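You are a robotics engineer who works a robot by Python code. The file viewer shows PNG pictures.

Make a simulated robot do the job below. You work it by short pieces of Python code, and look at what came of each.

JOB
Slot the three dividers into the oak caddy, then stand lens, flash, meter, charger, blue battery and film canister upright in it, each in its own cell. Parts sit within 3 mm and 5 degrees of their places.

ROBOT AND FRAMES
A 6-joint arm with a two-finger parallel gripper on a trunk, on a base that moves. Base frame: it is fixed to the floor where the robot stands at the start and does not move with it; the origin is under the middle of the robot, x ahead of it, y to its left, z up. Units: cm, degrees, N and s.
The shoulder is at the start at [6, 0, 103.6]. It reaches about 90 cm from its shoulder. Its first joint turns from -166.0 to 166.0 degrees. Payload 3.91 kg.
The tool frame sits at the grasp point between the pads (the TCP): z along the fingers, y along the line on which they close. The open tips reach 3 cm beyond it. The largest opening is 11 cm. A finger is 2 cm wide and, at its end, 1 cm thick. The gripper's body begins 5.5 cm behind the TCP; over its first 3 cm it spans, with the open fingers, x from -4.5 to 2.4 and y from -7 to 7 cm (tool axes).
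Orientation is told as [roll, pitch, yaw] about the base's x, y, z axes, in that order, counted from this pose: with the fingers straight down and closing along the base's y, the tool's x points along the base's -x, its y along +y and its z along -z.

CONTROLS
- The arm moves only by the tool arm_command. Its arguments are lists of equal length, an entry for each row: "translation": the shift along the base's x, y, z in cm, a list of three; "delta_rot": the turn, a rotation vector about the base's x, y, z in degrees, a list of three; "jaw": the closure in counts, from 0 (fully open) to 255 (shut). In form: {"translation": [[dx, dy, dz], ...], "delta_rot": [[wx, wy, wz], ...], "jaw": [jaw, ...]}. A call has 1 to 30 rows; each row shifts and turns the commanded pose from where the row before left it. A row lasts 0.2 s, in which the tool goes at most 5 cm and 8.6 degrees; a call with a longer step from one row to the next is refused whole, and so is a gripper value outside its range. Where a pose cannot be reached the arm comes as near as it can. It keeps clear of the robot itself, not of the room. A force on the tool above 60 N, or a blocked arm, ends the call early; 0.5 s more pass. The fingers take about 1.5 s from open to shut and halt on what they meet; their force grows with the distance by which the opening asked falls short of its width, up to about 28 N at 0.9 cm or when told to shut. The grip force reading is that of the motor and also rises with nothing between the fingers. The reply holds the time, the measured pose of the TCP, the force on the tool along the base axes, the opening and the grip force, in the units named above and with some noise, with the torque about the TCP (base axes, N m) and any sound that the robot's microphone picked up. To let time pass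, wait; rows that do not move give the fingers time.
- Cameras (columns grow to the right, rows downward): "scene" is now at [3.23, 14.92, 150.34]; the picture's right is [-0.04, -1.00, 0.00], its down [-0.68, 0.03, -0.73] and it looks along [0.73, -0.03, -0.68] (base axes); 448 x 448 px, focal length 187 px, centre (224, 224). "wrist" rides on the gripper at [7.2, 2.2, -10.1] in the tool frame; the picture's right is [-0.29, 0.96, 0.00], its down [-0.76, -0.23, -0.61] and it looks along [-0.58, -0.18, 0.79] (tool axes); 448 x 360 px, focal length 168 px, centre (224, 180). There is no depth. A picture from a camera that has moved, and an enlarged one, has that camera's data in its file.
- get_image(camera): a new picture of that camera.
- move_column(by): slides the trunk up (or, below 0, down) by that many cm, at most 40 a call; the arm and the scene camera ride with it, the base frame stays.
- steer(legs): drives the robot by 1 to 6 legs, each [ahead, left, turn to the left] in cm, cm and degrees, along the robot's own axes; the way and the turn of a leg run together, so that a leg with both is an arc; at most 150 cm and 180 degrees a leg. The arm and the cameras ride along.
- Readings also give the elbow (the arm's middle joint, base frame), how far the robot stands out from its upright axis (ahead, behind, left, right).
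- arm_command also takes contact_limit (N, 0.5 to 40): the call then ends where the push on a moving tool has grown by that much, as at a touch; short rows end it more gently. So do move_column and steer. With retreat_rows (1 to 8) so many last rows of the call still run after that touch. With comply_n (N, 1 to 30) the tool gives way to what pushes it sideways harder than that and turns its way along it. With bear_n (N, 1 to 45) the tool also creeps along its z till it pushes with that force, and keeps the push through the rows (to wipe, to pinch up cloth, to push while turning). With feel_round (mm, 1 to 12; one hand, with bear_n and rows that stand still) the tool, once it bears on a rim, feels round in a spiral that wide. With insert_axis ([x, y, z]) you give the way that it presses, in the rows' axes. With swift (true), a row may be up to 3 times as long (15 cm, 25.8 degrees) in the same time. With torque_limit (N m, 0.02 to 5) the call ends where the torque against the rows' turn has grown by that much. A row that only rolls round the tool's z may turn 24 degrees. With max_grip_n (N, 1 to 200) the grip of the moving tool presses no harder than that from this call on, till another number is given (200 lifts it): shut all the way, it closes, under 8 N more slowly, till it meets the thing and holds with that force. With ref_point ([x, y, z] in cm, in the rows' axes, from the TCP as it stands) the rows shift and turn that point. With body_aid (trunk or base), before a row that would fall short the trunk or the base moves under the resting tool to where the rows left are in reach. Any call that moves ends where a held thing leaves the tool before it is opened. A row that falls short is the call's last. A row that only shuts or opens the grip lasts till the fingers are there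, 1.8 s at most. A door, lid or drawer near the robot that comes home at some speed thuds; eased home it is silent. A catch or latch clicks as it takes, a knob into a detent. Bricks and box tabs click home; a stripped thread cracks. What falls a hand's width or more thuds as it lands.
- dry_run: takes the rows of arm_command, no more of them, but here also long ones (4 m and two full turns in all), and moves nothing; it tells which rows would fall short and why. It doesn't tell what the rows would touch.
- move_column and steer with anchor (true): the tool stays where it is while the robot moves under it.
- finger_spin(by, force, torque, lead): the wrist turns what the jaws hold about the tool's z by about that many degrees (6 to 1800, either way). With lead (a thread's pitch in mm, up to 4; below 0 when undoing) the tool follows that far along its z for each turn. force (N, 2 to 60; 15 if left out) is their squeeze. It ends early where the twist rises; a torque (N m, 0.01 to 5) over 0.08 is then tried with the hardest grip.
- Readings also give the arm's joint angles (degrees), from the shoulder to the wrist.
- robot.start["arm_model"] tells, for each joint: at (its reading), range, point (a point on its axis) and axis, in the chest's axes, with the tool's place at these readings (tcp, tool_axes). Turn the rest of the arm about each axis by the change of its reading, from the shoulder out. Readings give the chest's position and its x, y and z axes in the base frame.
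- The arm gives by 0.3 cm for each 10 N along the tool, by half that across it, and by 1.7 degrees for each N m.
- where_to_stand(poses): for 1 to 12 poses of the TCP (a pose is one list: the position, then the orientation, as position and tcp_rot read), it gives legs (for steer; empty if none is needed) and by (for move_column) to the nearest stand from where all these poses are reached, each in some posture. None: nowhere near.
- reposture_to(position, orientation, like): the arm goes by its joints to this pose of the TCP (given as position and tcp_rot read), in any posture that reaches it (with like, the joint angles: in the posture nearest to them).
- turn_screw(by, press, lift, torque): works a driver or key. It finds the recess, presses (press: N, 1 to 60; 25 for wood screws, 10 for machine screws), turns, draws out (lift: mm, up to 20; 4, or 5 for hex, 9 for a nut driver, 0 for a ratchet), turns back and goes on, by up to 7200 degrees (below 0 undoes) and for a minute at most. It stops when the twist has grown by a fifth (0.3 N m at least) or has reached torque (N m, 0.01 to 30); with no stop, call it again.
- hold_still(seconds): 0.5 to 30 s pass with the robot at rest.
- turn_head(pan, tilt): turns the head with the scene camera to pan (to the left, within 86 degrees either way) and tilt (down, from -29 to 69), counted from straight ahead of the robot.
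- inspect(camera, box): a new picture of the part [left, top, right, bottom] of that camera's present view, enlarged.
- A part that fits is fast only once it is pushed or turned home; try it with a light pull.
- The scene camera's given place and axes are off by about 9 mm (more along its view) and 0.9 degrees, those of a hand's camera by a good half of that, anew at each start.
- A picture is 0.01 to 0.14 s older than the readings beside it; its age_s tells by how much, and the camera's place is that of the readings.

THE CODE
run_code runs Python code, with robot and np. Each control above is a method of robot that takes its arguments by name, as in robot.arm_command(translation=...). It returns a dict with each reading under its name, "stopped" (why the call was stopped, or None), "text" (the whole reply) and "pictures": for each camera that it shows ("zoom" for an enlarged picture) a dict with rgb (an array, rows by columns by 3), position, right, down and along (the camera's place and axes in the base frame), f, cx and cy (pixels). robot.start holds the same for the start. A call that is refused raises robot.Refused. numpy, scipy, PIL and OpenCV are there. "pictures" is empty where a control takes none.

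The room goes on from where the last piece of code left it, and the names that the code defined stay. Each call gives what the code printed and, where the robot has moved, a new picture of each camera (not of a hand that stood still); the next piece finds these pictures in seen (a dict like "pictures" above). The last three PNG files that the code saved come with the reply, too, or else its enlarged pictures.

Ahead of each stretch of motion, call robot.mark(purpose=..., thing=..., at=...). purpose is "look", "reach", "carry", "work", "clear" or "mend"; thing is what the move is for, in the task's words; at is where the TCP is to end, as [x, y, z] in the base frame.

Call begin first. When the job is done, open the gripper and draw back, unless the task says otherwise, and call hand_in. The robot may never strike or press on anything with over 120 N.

Request:
begin()

```text
The code runs in /workdir/runs/start0.
time: 0.0
position: [32.17, -23.27, 113.15]
tcp_rot: [0.1, 0.0, 0.1]
force: [0.2, 0.1, -0.3]
ft_torque: [0.02, 0.02, -0.02]
opening: 11.01
grip_force: 0.0
joint angles: [42.0, 7.8, 0.0, 87.9, 0.0, 84.3, -42.0]
elbow: [7.33, -1.29, 140.26]
trunk travel left (down, up): [-47.6, 11.4]
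robot x, y, heading: [0.07, -0.12, 0.1]
stands out: [37.6, 29.6, 29.6, 30.5]
chest position: [0.03, 0.06, 103.55]
chest axes: [[1.0, 0.0, -0.0002], [0.0, 1.0, -0.0001], [0.0002, 0.0001, 1.0]]
head pan, tilt: [-2.3, 43.1]
at 0 s; pictures: scene, wrist
```

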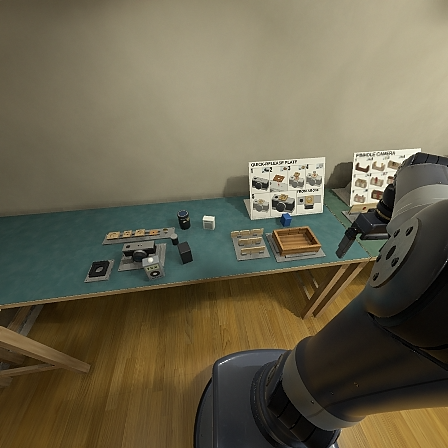

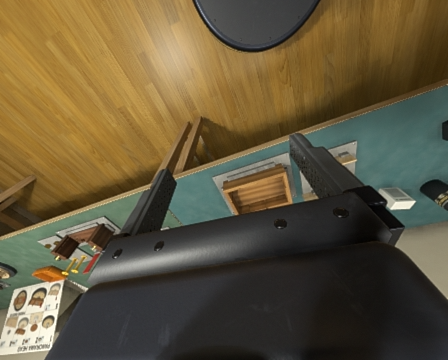

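```python
print(robot.start.keys())
print(robot.start['arm_model'])
for k,v in robot.start['pictures'].items():
    print(k,{a:b for a,b in v.items() if a!='rgb'})
r=robot.inspect(camera='scene',box=[220,195,332,275])
print({a:b for a,b in r['pictures']['zoom'].items() if a!='rgb'}, r['pictures']['zoom']['rgb'].shape)
r=robot.inspect(camera='scene',box=[75,195,225,295])
r=robot.inspect(camera='scene',box=[240,145,340,230])
```

```text
dict_keys(['stopped', 'text', 'time', 'position', 'tcp_rot', 'force', 'ft_torque', 'opening', 'grip_force', 'joint angles', 'elbow', 'trunk travel left (down, up)', 'robot x, y, heading', 'stands out', 'chest position', 'chest axes', 'head pan, tilt', 'pictures', 'arm_model'])
{'at': [41.96, 7.76, 0.0, 87.91, -0.01, 84.32, -41.96], 'range': [[-164.0, 164.0], [-84.0, 118.0], [0.0, 0.0], [2.0, 152.0], [-164.0, 164.0], [-115.0, 115.0], [-172.0, 172.0]], 'point': [[5.99, -0.01, -16.55], [5.98, -0.01, 0.02], [7.08, -0.99, 10.84], [7.42, -1.31, 36.49], [15.16, -8.26, 32.44], [32.07, -23.46, 30.19], [32.07, -23.46, 23.19]], 'axis': [[0.0002, 0.0001, -1.0], [0.6686, 0.7436, 0.0001], [0.0, 0.0, 0.0], [0.6686, 0.7436, 0.0001], [0.74, -0.6653, -0.0987], [0.6686, 0.7436, 0.0001], [0.0002, -0.0001, -1.0]], 'slides': [False, False, False, False, False, False, False], 'tcp': [32.07, -23.47, 9.69], 'tool_axes': [[-1.0, 0.0, -0.0002], [0.0, 1.0, -0.0001], [0.0002, -0.0001, -1.0]]}
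scene {'position': array([  3.23,  14.92, 150.34]), 'right': array([-4.000e-02, -9.992e-01,  1.000e-04]), 'down': array([-0.683 ,  0.0273, -0.7299]), 'along': array([ 0.7293, -0.0292, -0.6836]), 'f': 186.7, 'cx': 224.0, 'cy': 224.0, 'age_s': 0.034}
wrist {'position': array([ 24.96, -21.35, 123.33]), 'right': array([ 2.906e-01,  9.569e-01, -4.000e-04]), 'down': array([ 0.7603, -0.2306,  0.6073]), 'along': array([ 0.581 , -0.1767, -0.7945]), 'f': 167.8, 'cx': 224.0, 'cy': 180.0, 'age_s': 0.037}
{'position': array([  3.23,  14.92, 150.34]), 'right': array([-4.000e-02, -9.992e-01,  1.000e-04]), 'down': array([-0.683 ,  0.0273, -0.7299]), 'along': array([ 0.7293, -0.0292, -0.6836]), 'f': 747.0, 'cx': 16.0, 'cy': 180.0, 'age_s': 0.034} (448, 448, 3)
at 0 s; pictures: 002_zoom.png, 003_zoom.png, 004_zoom.png
```

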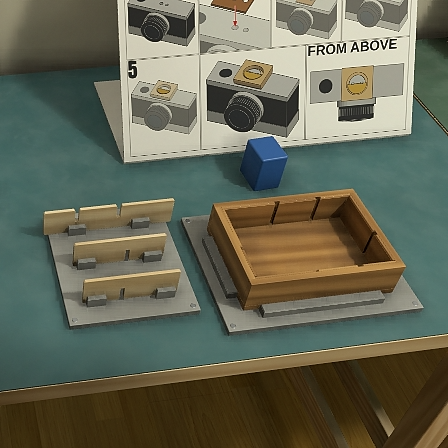

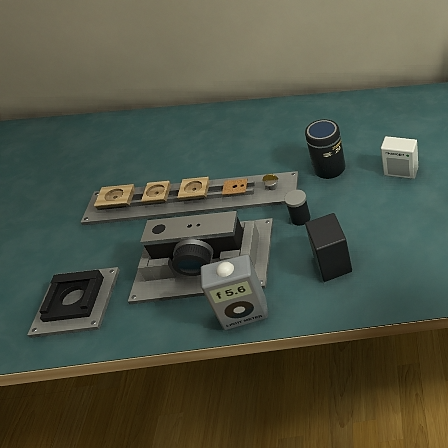

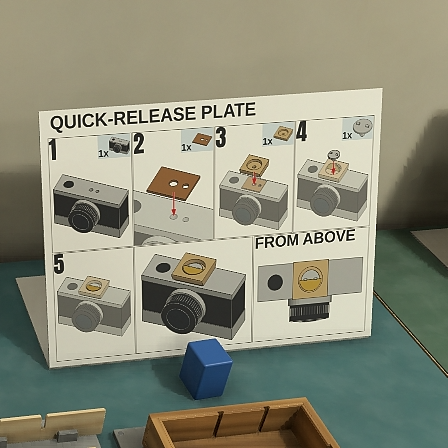

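```python
from PIL import Image
import cv2
Z={}
def zoom(cam,box,name=None,scale=2):
    r=robot.inspect(camera=cam,box=list(box))
    p=r['pictures']['zoom']
    if name:
        Z[name]=p
        im=Image.fromarray(p['rgb']).resize((p['rgb'].shape[1]*scale,p['rgb'].shape[0]*scale),Image.BICUBIC)
        im.save(name+'.png')
    return p
zoom('scene',[222,210,282,270],'div0')
zoom('scene',[266,210,326,270],'cad0')
zoom('scene',[150,200,225,275],'parts0')
```

```text
at 0 s; pictures: div0.png, cad0.png, parts0.png
```

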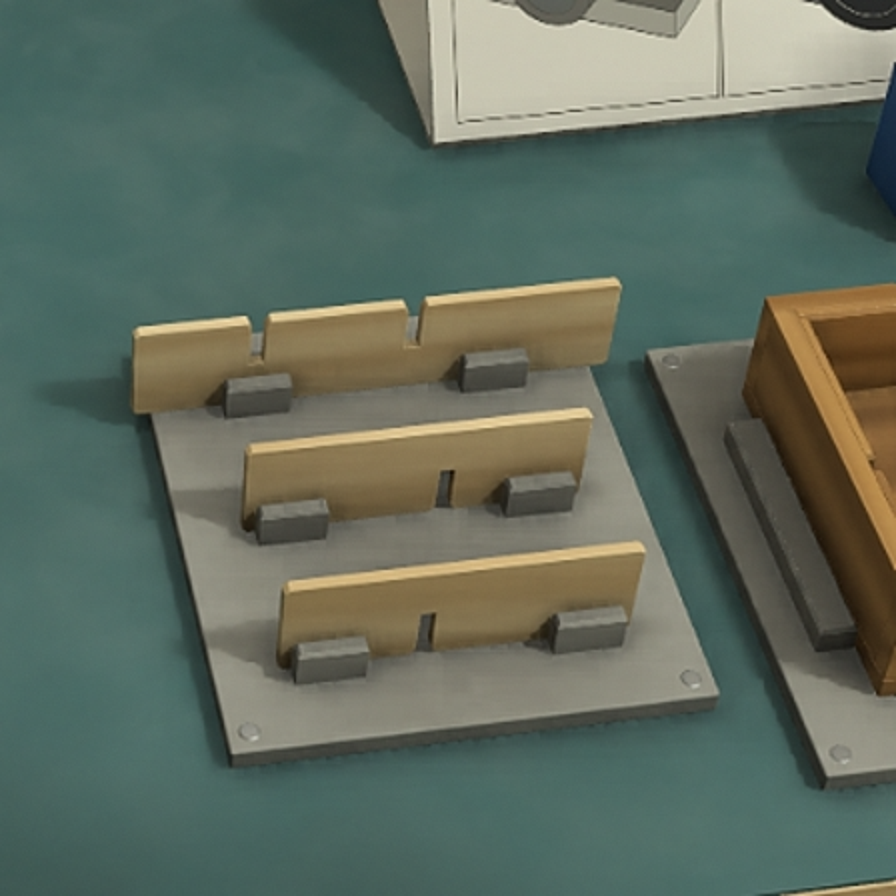

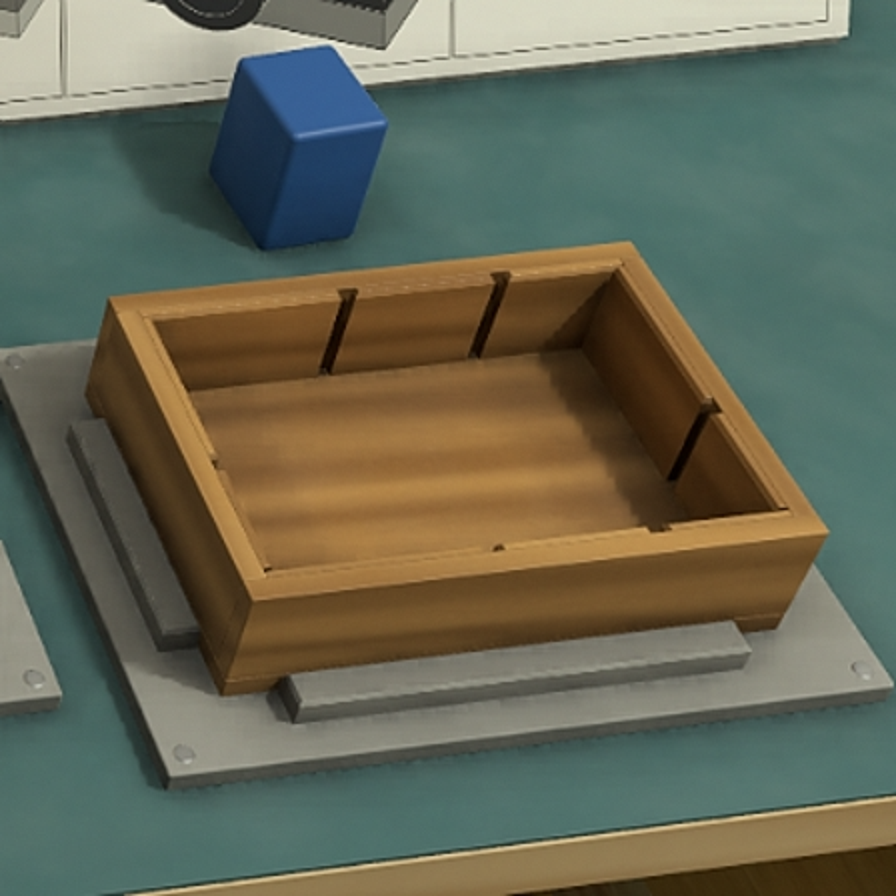

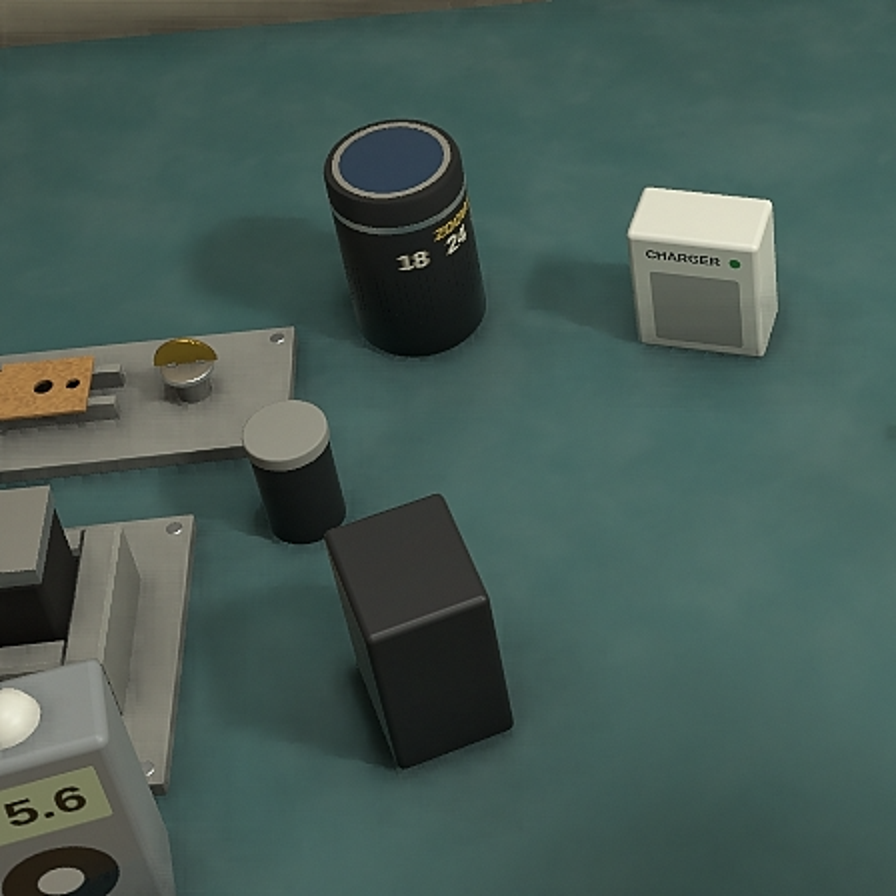

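```python
zoom('wrist',[205,135,305,235],'wcad0')
zoom('wrist',[290,110,448,250],'wdiv0')
zoom('scene',[325,200,400,275],'grip0')
for k in Z: print(k,{a:b for a,b in Z[k].items() if a!='rgb'},Z[k]['rgb'].shape)
```

```text
div0 {'position': array([  3.23,  14.92, 150.34]), 'right': array([-4.000e-02, -9.992e-01,  1.000e-04]), 'down': array([-0.683 ,  0.0273, -0.7299]), 'along': array([ 0.7293, -0.0292, -0.6836]), 'f': 1394.3, 'cx': 14.9, 'cy': 104.5, 'age_s': 0.034} (448, 448, 3)
cad0 {'position': array([  3.23,  14.92, 150.34]), 'right': array([-4.000e-02, -9.992e-01,  1.000e-04]), 'down': array([-0.683 ,  0.0273, -0.7299]), 'along': array([ 0.7293, -0.0292, -0.6836]), 'f': 1394.3, 'cx': -313.6, 'cy': 104.5, 'age_s': 0.034} (448, 448, 3)
parts0 {'position': array([  3.23,  14.92, 150.34]), 'right': array([-4.000e-02, -9.992e-01,  1.000e-04]), 'down': array([-0.683 ,  0.0273, -0.7299]), 'along': array([ 0.7293, -0.0292, -0.6836]), 'f': 1115.4, 'cx': 442.0, 'cy': 143.4, 'age_s': 0.034} (448, 448, 3)
wcad0 {'position': array([ 24.96, -21.35, 123.33]), 'right': array([ 2.906e-01,  9.569e-01, -4.000e-04]), 'down': array([ 0.7603, -0.2306,  0.6073]), 'along': array([ 0.581 , -0.1767, -0.7945]), 'f': 604.2, 'cx': 112.4, 'cy': 162.0, 'age_s': 0.037} (360, 448, 3)
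wdiv0 {'position': array([ 24.96, -21.35, 123.33]), 'right': array([ 2.906e-01,  9.569e-01, -4.000e-04]), 'down': array([ 0.7603, -0.2306,  0.6073]), 'along': array([ 0.581 , -0.1767, -0.7945]), 'f': 431.6, 'cx': -128.0, 'cy': 180.0, 'age_s': 0.037} (360, 448, 3)
grip0 {'position': array([  3.23,  14.92, 150.34]), 'right': array([-4.000e-02, -9.992e-01,  1.000e-04]), 'down': array([-0.683 ,  0.0273, -0.7299]), 'along': array([ 0.7293, -0.0292, -0.6836]), 'f': 1115.4, 'cx': -603.3, 'cy': 143.4, 'age_s': 0.034} (448, 448, 3)
at 0 s; pictures: wcad0.png, wdiv0.png, grip0.png
```

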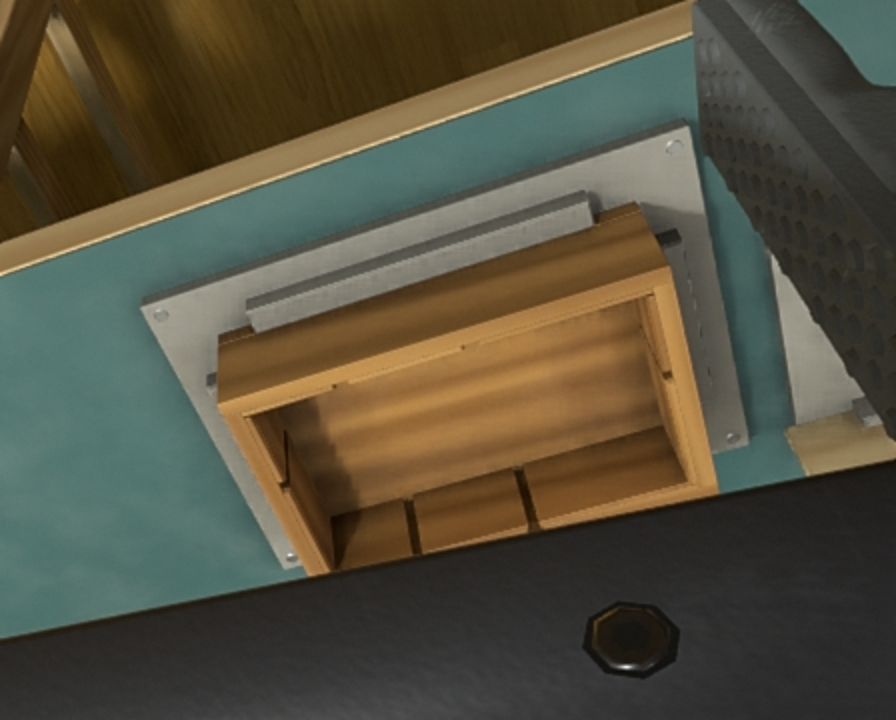

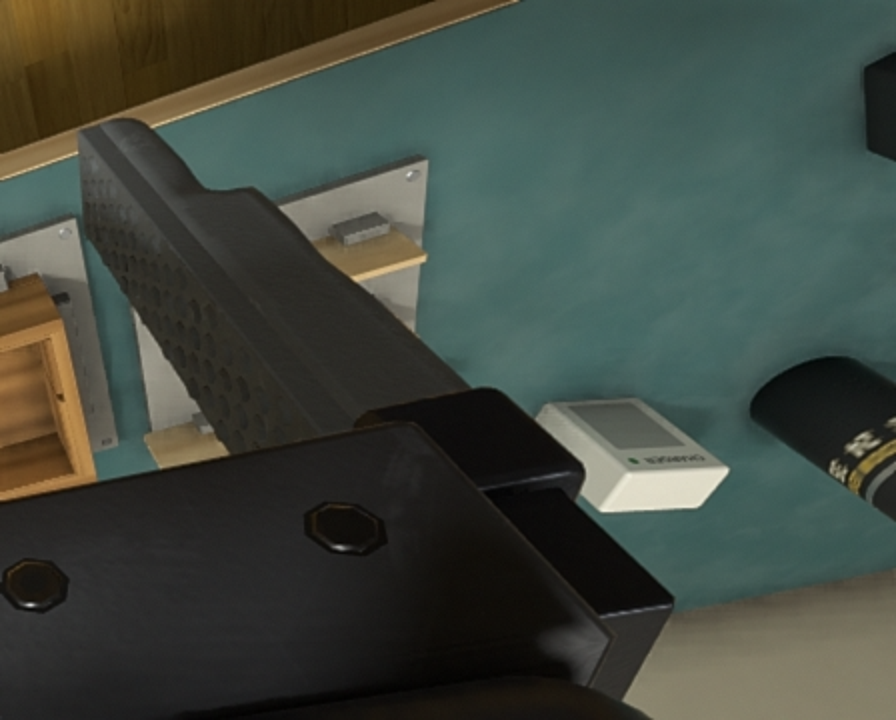

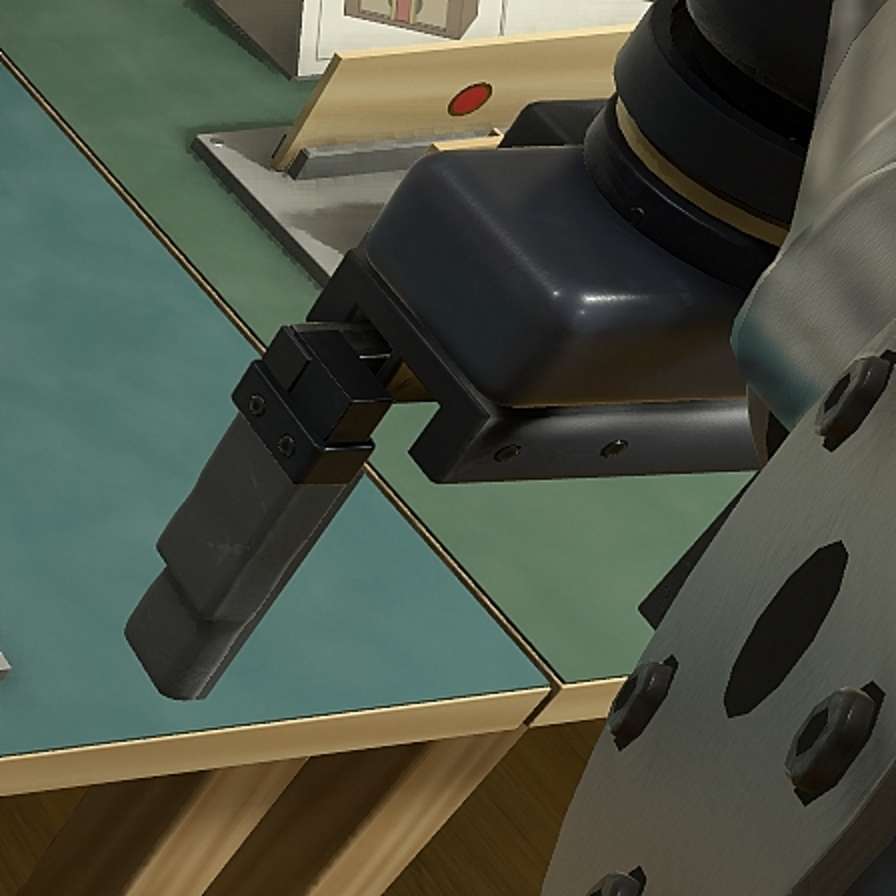

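```python
np.set_printoptions(precision=2,suppress=True,linewidth=160)
def ray(p,u,v,s=2):
    u=u/s; v=v/s
    d=np.array(p['along'])+np.array(p['right'])*(u-p['cx'])/p['f']+np.array(p['down'])*(v-p['cy'])/p['f']
    return np.array(p['position'],float),d/np.linalg.norm(d)
def tri(rs):
    A=np.zeros((3,3));b=np.zeros(3)
    for o,d in rs:
        M=np.eye(3)-np.outer(d,d);A+=M;b+=M@o
    x=np.linalg.solve(A,b)
    return x,[round(float(np.linalg.norm(np.cross(x-o,d))),2) for o,d in rs]
def onz(p,u,v,z,s=2):
    o,d=ray(p,u,v,s); return o+d*(z-o[2])/d[2]
for n,a,b in [('s_nl',(183,754),(673,147)),('s_nr',(862,669),(160,315)),('s_fl',(14,361),(732,437)),('c_nl',(252,598),(669,266)),('c_nr',(829,533),(218,405))]:
    print(n,tri([ray(Z['cad0'],*a),ray(Z['wcad0'],*b)]))
print(tri([ray(Z['div0'],249,732),ray(Z['wdiv0'],412,175)]))
print(tri([ray(Z['parts0'],628,237),ray(Z['wdiv0'],729,468)]))
```

```text
s_nl (array([ 52.18, -11.32,  81.39]), [0.16, 0.16])
s_nr (array([ 54.77, -33.41,  80.76]), [0.01, 0.01])
s_fl (array([68.79, -9.76, 81.23]), [0.23, 0.23])
c_nl (array([ 54.22, -12.96,  86.1 ]), [0.13, 0.13])
c_nr (array([ 56.24, -31.17,  85.76]), [0.11, 0.11])
(array([53.75,  6.3 , 81.47]), [0.26, 0.26])
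(array([74.88, 22.92, 87.14]), [0.48, 0.48])
at 0 s; pictures: none, as the robot has not moved
```

```python
zoom('scene',[130,240,190,300],'meter0')
zoom('scene',[165,225,215,275],'flash0')
zoom('scene',[0,180,448,448],'floor0')
c=Z['cad0']
for n,uv in dict(onl=(252,598),onr=(829,533),ofl=(110,297),ofr=(631,241),inl=(270,569),inr=(782,509),ifl=(153,320),ifr=(616,267),f1=(348,292),f2=(501,276),n1=(498,546),n2=(659,526),l=(214,462),r=(708,404)).items():
    print(n,onz(c,*uv,86))
c=Z['div0']
for n,uv in dict(Lb0=(135,413),Lb1=(609,362),Ab0=(243,531),Bb0=(280,668)).items():
    print(n,onz(c,*uv,81.3))
for z in (84.5,85,85.5):
  for n,uv in dict(L0=(133,330),L1=(622,280),n1=(258,320),n2=(415,304),A0=(245,450),A1=(592,412),B0=(283,586),B1=(646,546)).items():
    print(z,n,onz(c,*uv,z))
```

```text
onl [ 54.14 -12.97  86.  ]
onr [ 55.91 -30.95  86.  ]
ofl [ 66.71 -11.71  86.  ]
ofr [ 68.64 -29.69  86.  ]
inl [ 55.2 -13.8  86. ]
inr [ 56.89 -29.93  86.  ]
ifl [ 65.61 -12.86  86.  ]
ifr [ 67.43 -28.73  86.  ]
f1 [ 66.63 -19.55  86.  ]
f2 [ 67.17 -24.8   86.  ]
n1 [ 55.8  -20.85  86.  ]
n2 [ 56.38 -25.95  86.  ]
l [ 59.46 -13.24  86.  ]
r [ 61.25 -29.37  86.  ]
Lb0 [66.73  8.84 81.3 ]
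Lb1 [68.44 -7.52 81.3 ]
Ab0 [61.44  5.71 81.3 ]
Bb0 [55.91  5.1  81.3 ]
84.5 L0 [67.5   8.94 84.5 ]
84.5 L1 [69.19 -7.65 84.5 ]
84.5 n1 [67.79  4.77 84.5 ]
84.5 n2 [68.33 -0.53 84.5 ]
84.5 A0 [62.06  5.75 84.5 ]
84.5 A1 [63.24 -5.52 84.5 ]
84.5 B0 [56.53  5.14 84.5 ]
84.5 B1 [57.65 -6.13 84.5 ]
85 L0 [67.01  8.98 85.  ]
85 L1 [68.69 -7.48 85.  ]
85 n1 [67.3   4.85 85.  ]
85 n2 [67.84 -0.42 85.  ]
85 A0 [61.61  5.82 85.  ]
85 A1 [62.79 -5.36 85.  ]
85 B0 [56.13  5.21 85.  ]
85 B1 [57.24 -5.97 85.  ]
85.5 L0 [66.52  9.03 85.5 ]
85.5 L1 [68.19 -7.31 85.5 ]
85.5 n1 [66.81  4.92 85.5 ]
85.5 n2 [67.34 -0.3  85.5 ]
85.5 A0 [61.17  5.89 85.5 ]
85.5 A1 [62.33 -5.2  85.5 ]
85.5 B0 [55.73  5.29 85.5 ]
85.5 B1 [56.82 -5.81 85.5 ]
at 0 s; pictures: meter0.png, flash0.png, floor0.png
```

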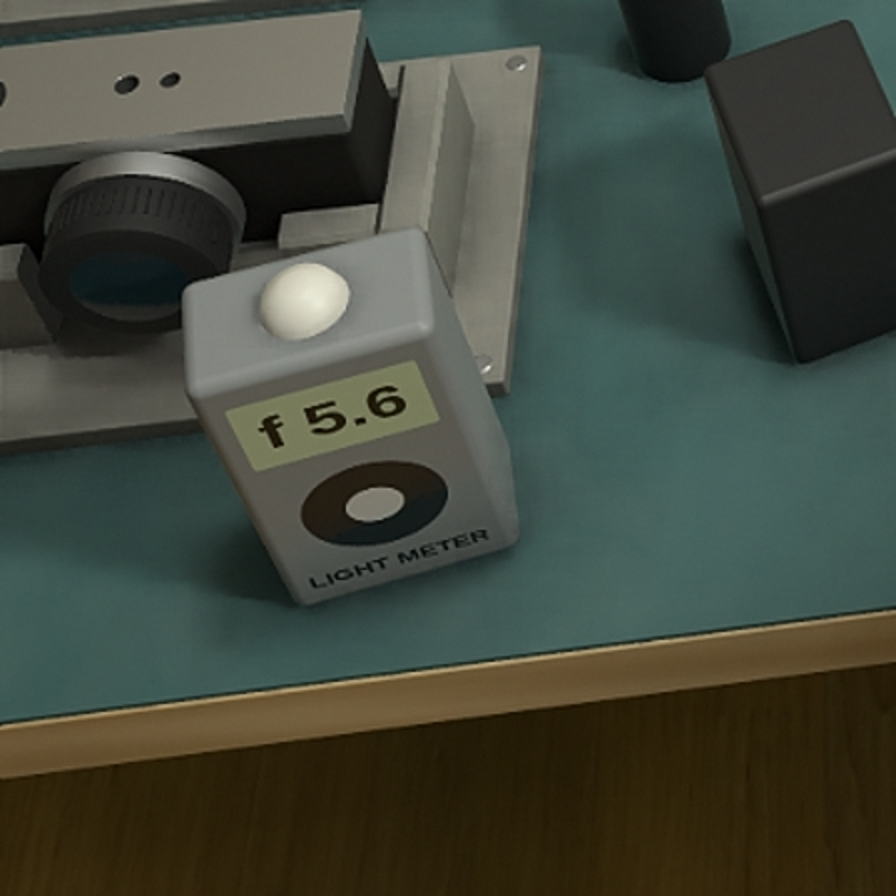

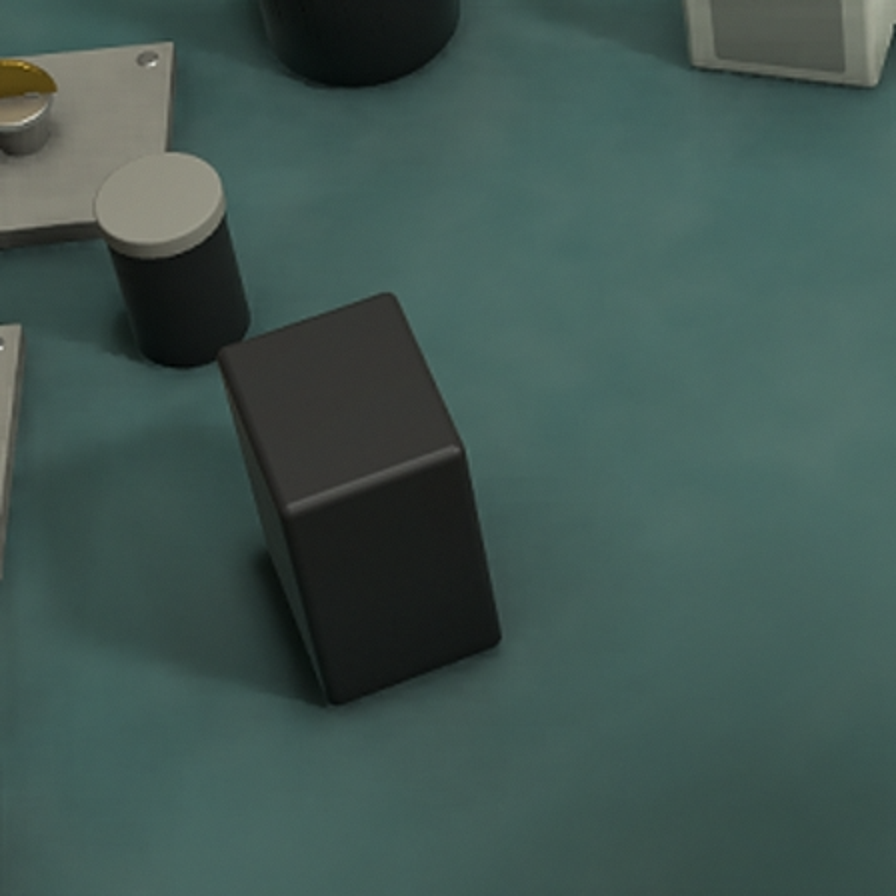

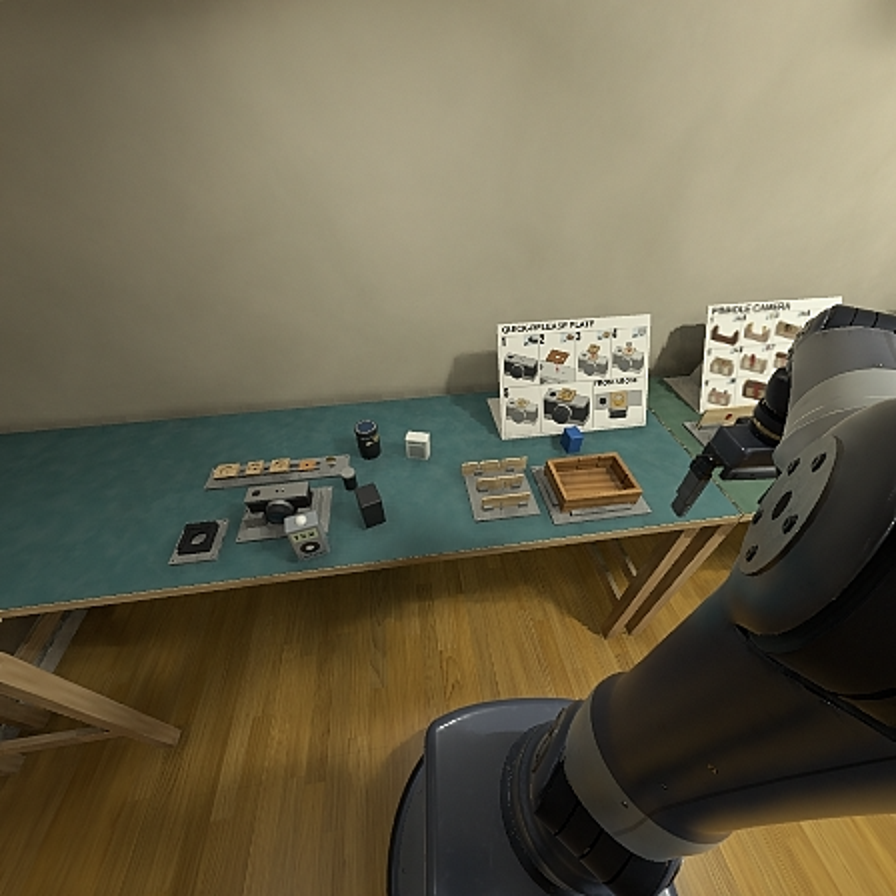

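```python
import time,pickle
for i in range(4):
    r=robot.get_image(camera='wrist'); p=r['pictures']['wrist']
    print([k for k in r.keys()] if i==0 else '', r.get('position'), r.get('tcp_rot'), list(p['position']), list(p['along']))
f=Z['floor0']
print('legs',onz(f,615,635,0),onz(f,175,738,0),'edge',onz(f,0,612,80.5),onz(f,400,560,80.5),onz(f,735,516,80.5))
def mosaic(cam,x0,y0,nx,ny,k=5.6):
    W,H=(448,448) if cam=='scene' else (448,360)
    w,h=W/k,H/k
    img=np.zeros((ny*H,nx*W,3),np.uint8); P=None; info=[]
    for j in range(ny):
        for i in range(nx):
            p=robot.inspect(camera=cam,box=[x0+i*w,y0+j*h,x0+(i+1)*w,y0+(j+1)*h])['pictures']['zoom']
            img[j*H:(j+1)*H,i*W:(i+1)*W]=p['rgb']
            info.append((p['f'],round(p['cx']+i*W,1),round(p['cy']+j*H,1)))
            if P is None: P=dict(p)
    P['rgb']=img; P['cam']=cam; P['info']=info
    return P
t=time.time()
V={}
V['s0']=mosaic('scene',60,140,4,2)
print(time.time()-t,V['s0']['info'])
V['w0']=mosaic('wrist',208,110,3,2)
print(time.time()-t,V['w0']['info'])
print(robot.where_to_stand(poses=[[67,0,87,0,0,96],[61,-21,87,0,0,-84],[76,33,88,0,0,0],[76,33,102,0,0,0],[52,42,88,0,0,100],[75,-21,87,0,0,0]]))
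Image.fromarray(V['s0']['rgb']).save('s0.png')
```

```text
['stopped', 'text', 'taken', 'pictures'] None None [np.float64(24.96), np.float64(-21.35), np.float64(123.33)] [np.float64(0.581), np.float64(-0.1767), np.float64(-0.7945)]
 None None [np.float64(24.96), np.float64(-21.35), np.float64(123.33)] [np.float64(0.581), np.float64(-0.1767), np.float64(-0.7945)]
 None None [np.float64(24.96), np.float64(-21.35), np.float64(123.33)] [np.float64(0.581), np.float64(-0.1767), np.float64(-0.7945)]
 None None [np.float64(24.96), np.float64(-21.35), np.float64(123.33)] [np.float64(0.581), np.float64(-0.1767), np.float64(-0.7945)]
legs [ 56.16 -51.35   0.  ] [ 30.65 101.78   0.  ] edge [36.42 97.09 80.5 ] [44.21 23.23 80.5 ] [ 52.35 -52.85  80.5 ]
3.9516477584838867 [(1045.7, 918.4, 470.4), (1045.7, 918.4, 470.4), (1045.7, 918.4, 470.4), (1045.7, 918.4, 470.4), (1045.7, 918.4, 470.4), (1045.7, 918.4, 470.4), (1045.7, 918.4, 470.4), (1045.7, 918.4, 470.4)]
6.438616752624512 [(939.7, 89.6, 391.9), (939.7, 89.7, 391.9), (939.7, 89.9, 391.9), (939.7, 89.6, 391.9), (939.7, 89.7, 391.9), (939.7, 89.9, 391.9)]
{'stopped': None, 'text': 'legs: [[22.5, 7.5, 0.0]]\nby: 0.0', 'legs': [[22.5, 7.5, 0.0]], 'by': 0.0, 'pictures': {}}
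at 0 s; pictures: scene, wrist, s0.png
```

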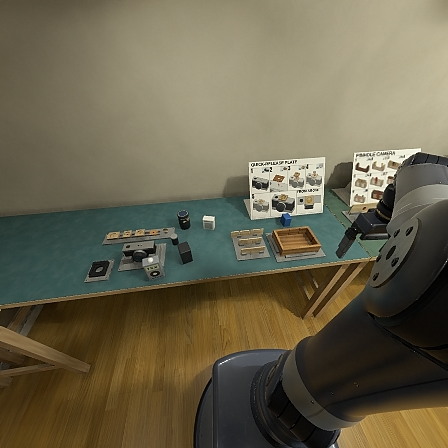

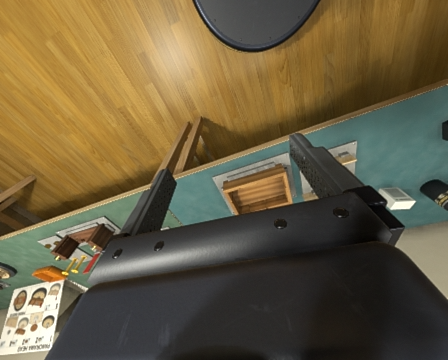

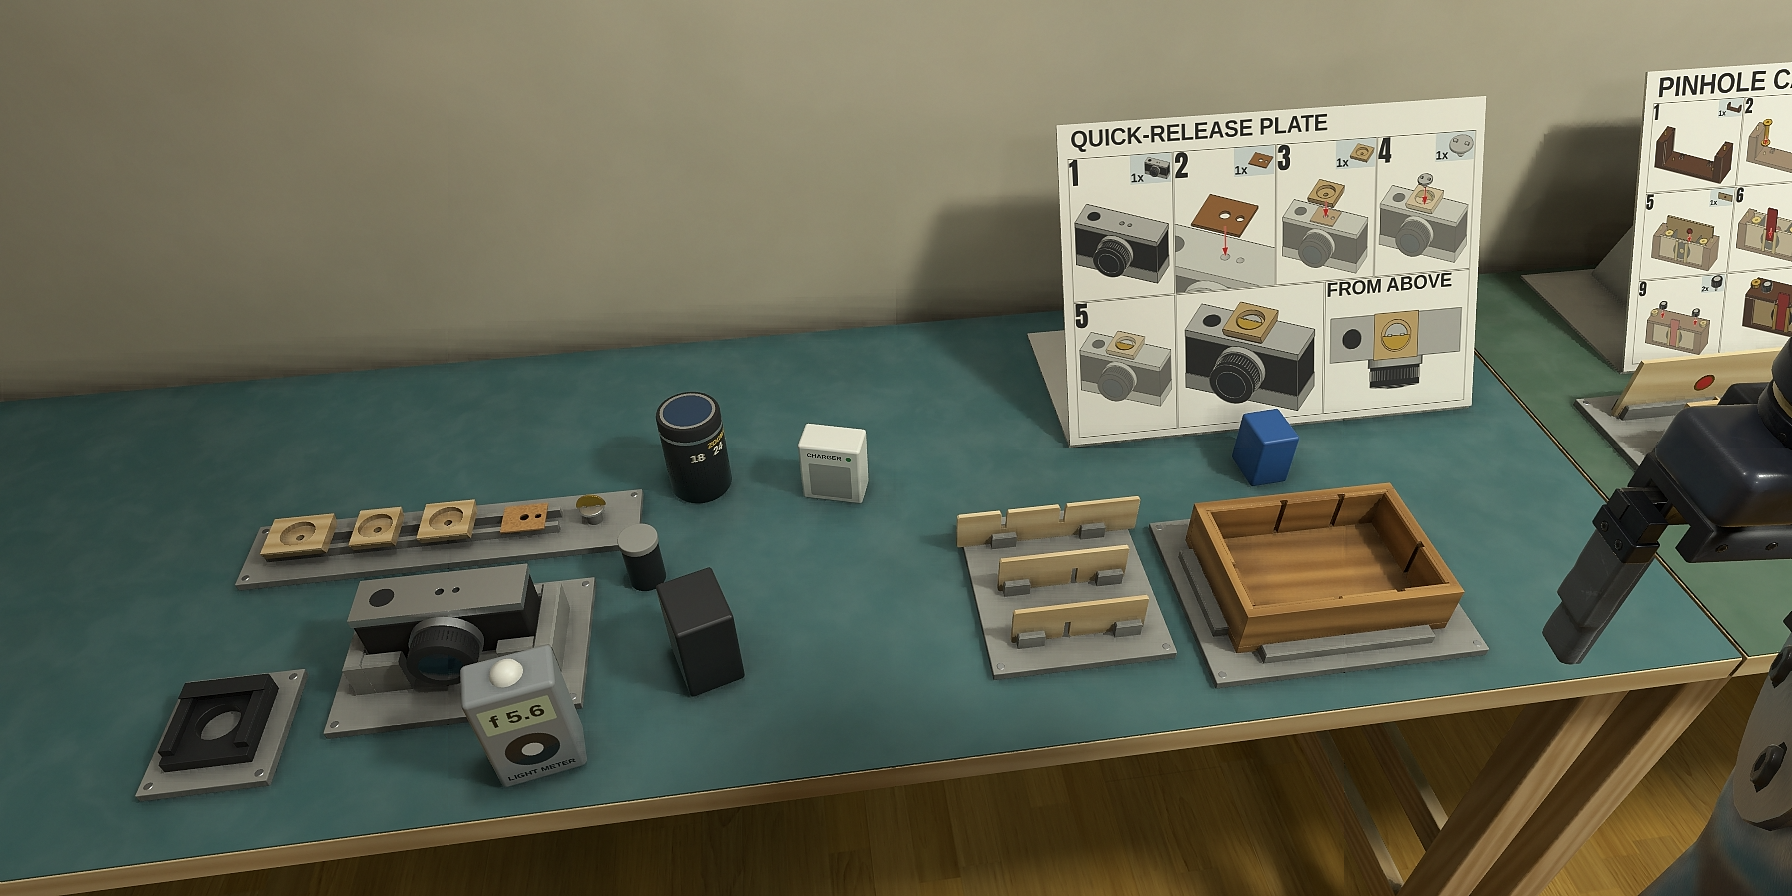

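```python
robot.mark(purpose='reach',thing='long divider',at=[47.2,-18.3,113.2])
r=robot.steer(legs=[[15,5,0]])
print(r['text'])
for k,v in r['pictures'].items(): print(k,{a:b for a,b in v.items() if a!='rgb'})
last=r
V['s1']=mosaic('scene',50,150,4,3)
Image.fromarray(V['s1']['rgb']).save('s1.png')
```

```text
time: 1.6
position: [46.81, -18.69, 113.29]
tcp_rot: [0.0, 0.0, -0.2]
force: [-0.9, -0.3, -0.1]
ft_torque: [0.01, -0.01, 0.0]
opening: 11.01
grip_force: 0.0
joint angles: [42.0, 7.8, 0.0, 87.9, 0.0, 84.3, -42.0]
elbow: [21.97, 3.58, 139.88]
trunk travel left (down, up): [-47.6, 11.4]
robot x, y, heading: [14.99, 4.77, -0.2]
stands out: [37.6, 29.6, 29.6, 30.5]
chest position: [14.94, 4.84, 103.66]
chest axes: [[1.0, -0.0027, -0.0002], [0.0027, 1.0, -0.0001], [0.0002, 0.0001, 1.0]]
head pan, tilt: [-2.3, 43.1]
at 2 s; pictures: scene, wrist, s1.png
```

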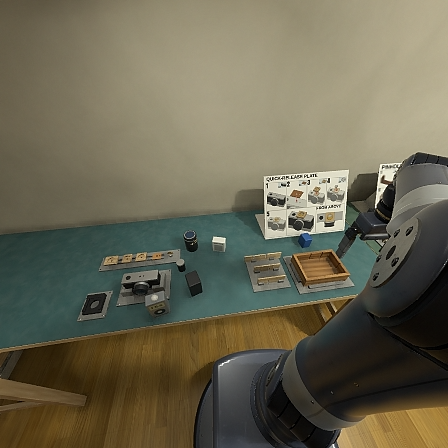

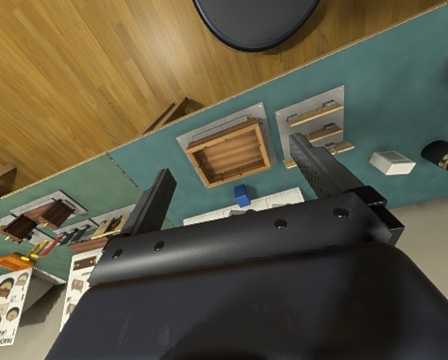

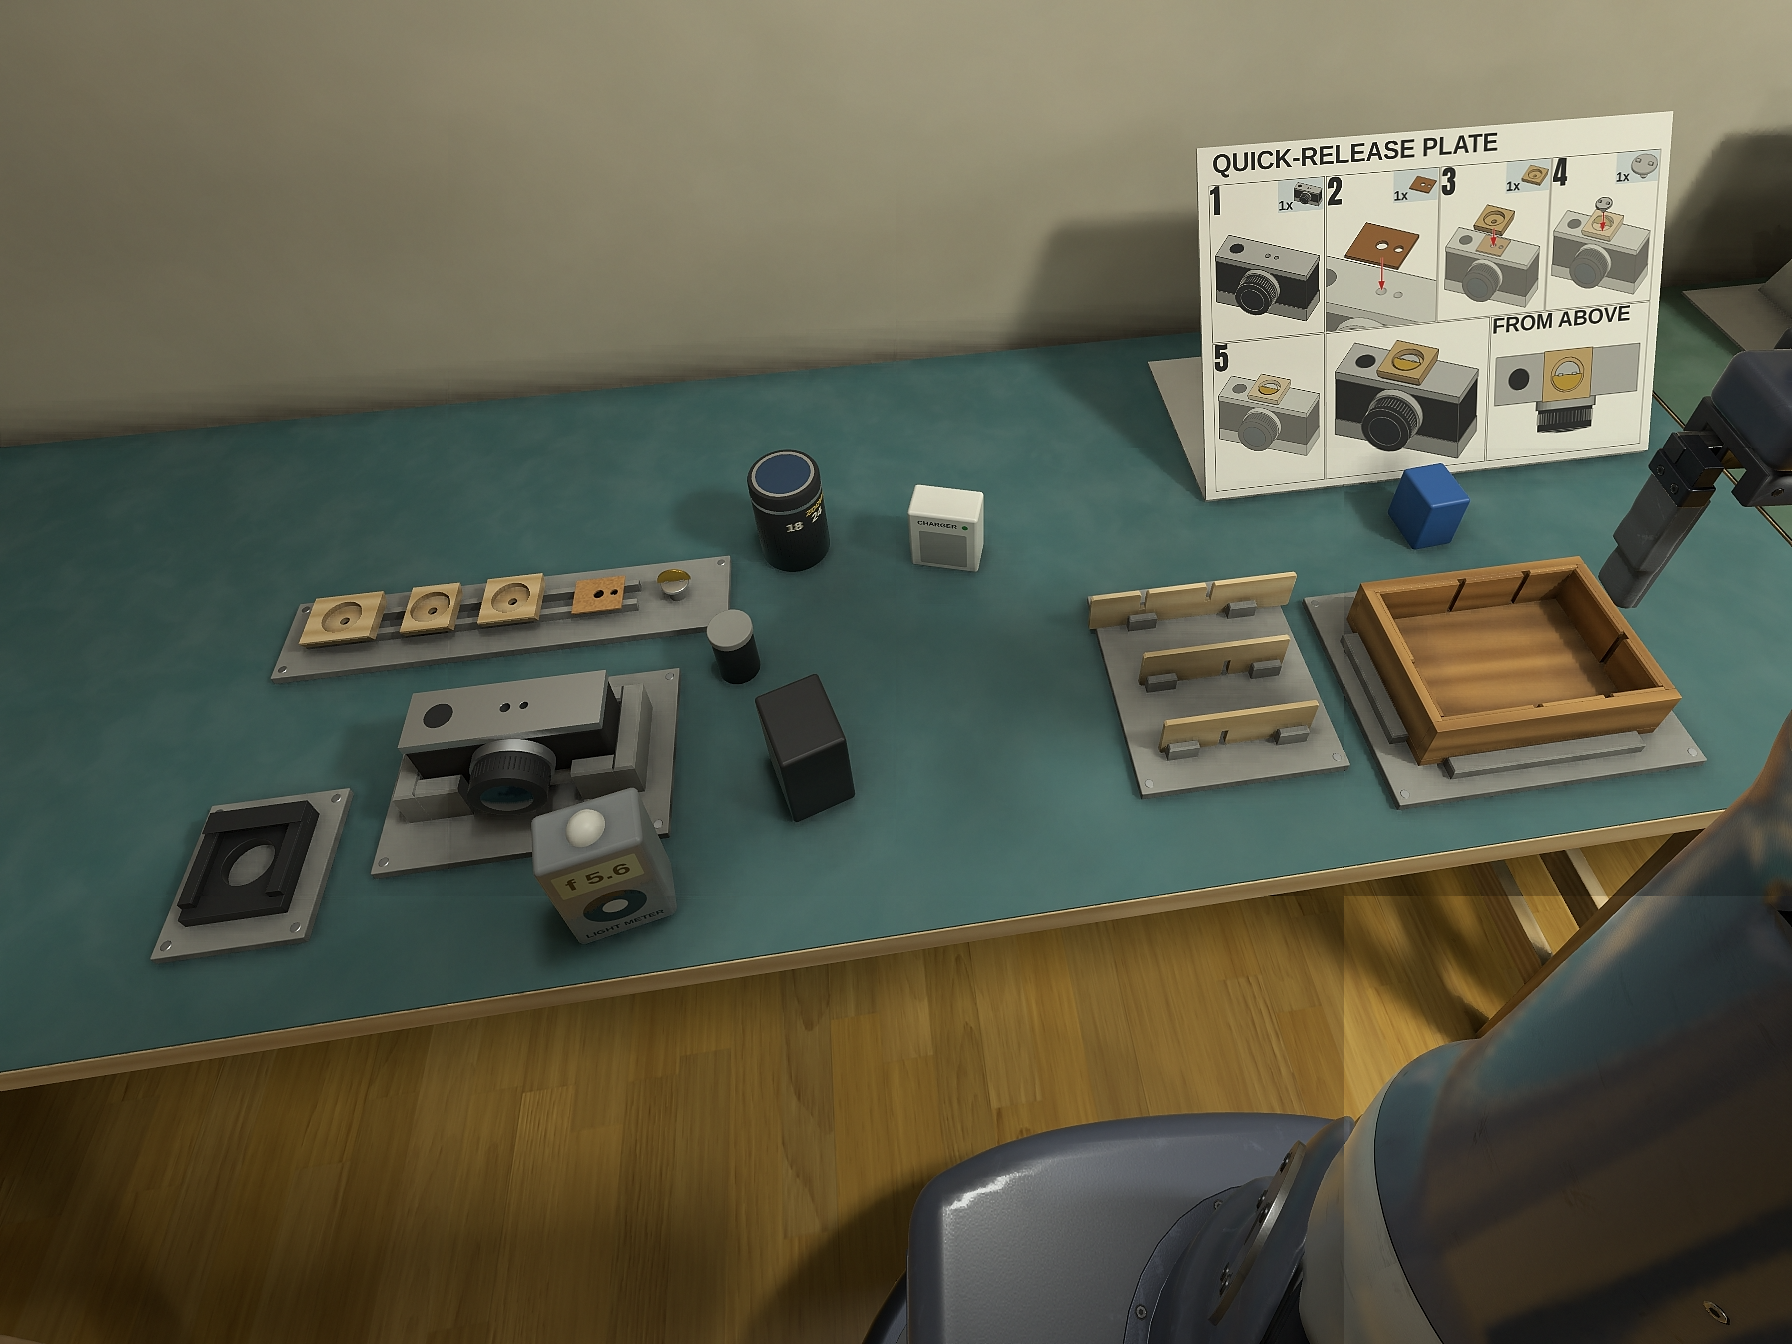

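```python
def wmosaic():
    # top 4/6 of the wrist picture at 5x
    return mosaic('wrist',0,0,5,4,k=5.0)
V['w1']=wmosaic()
print(V['w1']['info'][:6])
for k in V: print(k,V[k]['position'],list(V[k]['right']),list(V[k]['along']))
Image.fromarray(V['w1']['rgb'][350:1200,750:2240]).save('w1.png')
```

```text
[(839.2, 1120.0, 900.0), (839.2, 1120.0, 900.0), (839.2, 1120.0, 900.0), (839.2, 1120.0, 900.0), (839.2, 1120.0, 900.0), (839.2, 1120.0, 900.0)]
s0 [  3.23  14.92 150.34] [np.float64(-0.04), np.float64(-0.9992), np.float64(0.0001)] [np.float64(0.7293), np.float64(-0.0292), np.float64(-0.6836)]
w0 [ 24.96 -21.35 123.33] [np.float64(0.2906), np.float64(0.9569), np.float64(-0.0004)] [np.float64(0.581), np.float64(-0.1767), np.float64(-0.7945)]
s1 [ 18.15  19.82 150.34] [np.float64(-0.0427), np.float64(-0.9991), np.float64(0.0001)] [np.float64(0.7292), np.float64(-0.0312), np.float64(-0.6836)]
w1 [ 39.81 -16.64 123.33] [np.float64(0.2931), np.float64(0.9561), np.float64(-0.0016)] [np.float64(0.5806), np.float64(-0.1794), np.float64(-0.7942)]
at 2 s; pictures: w1.png
```

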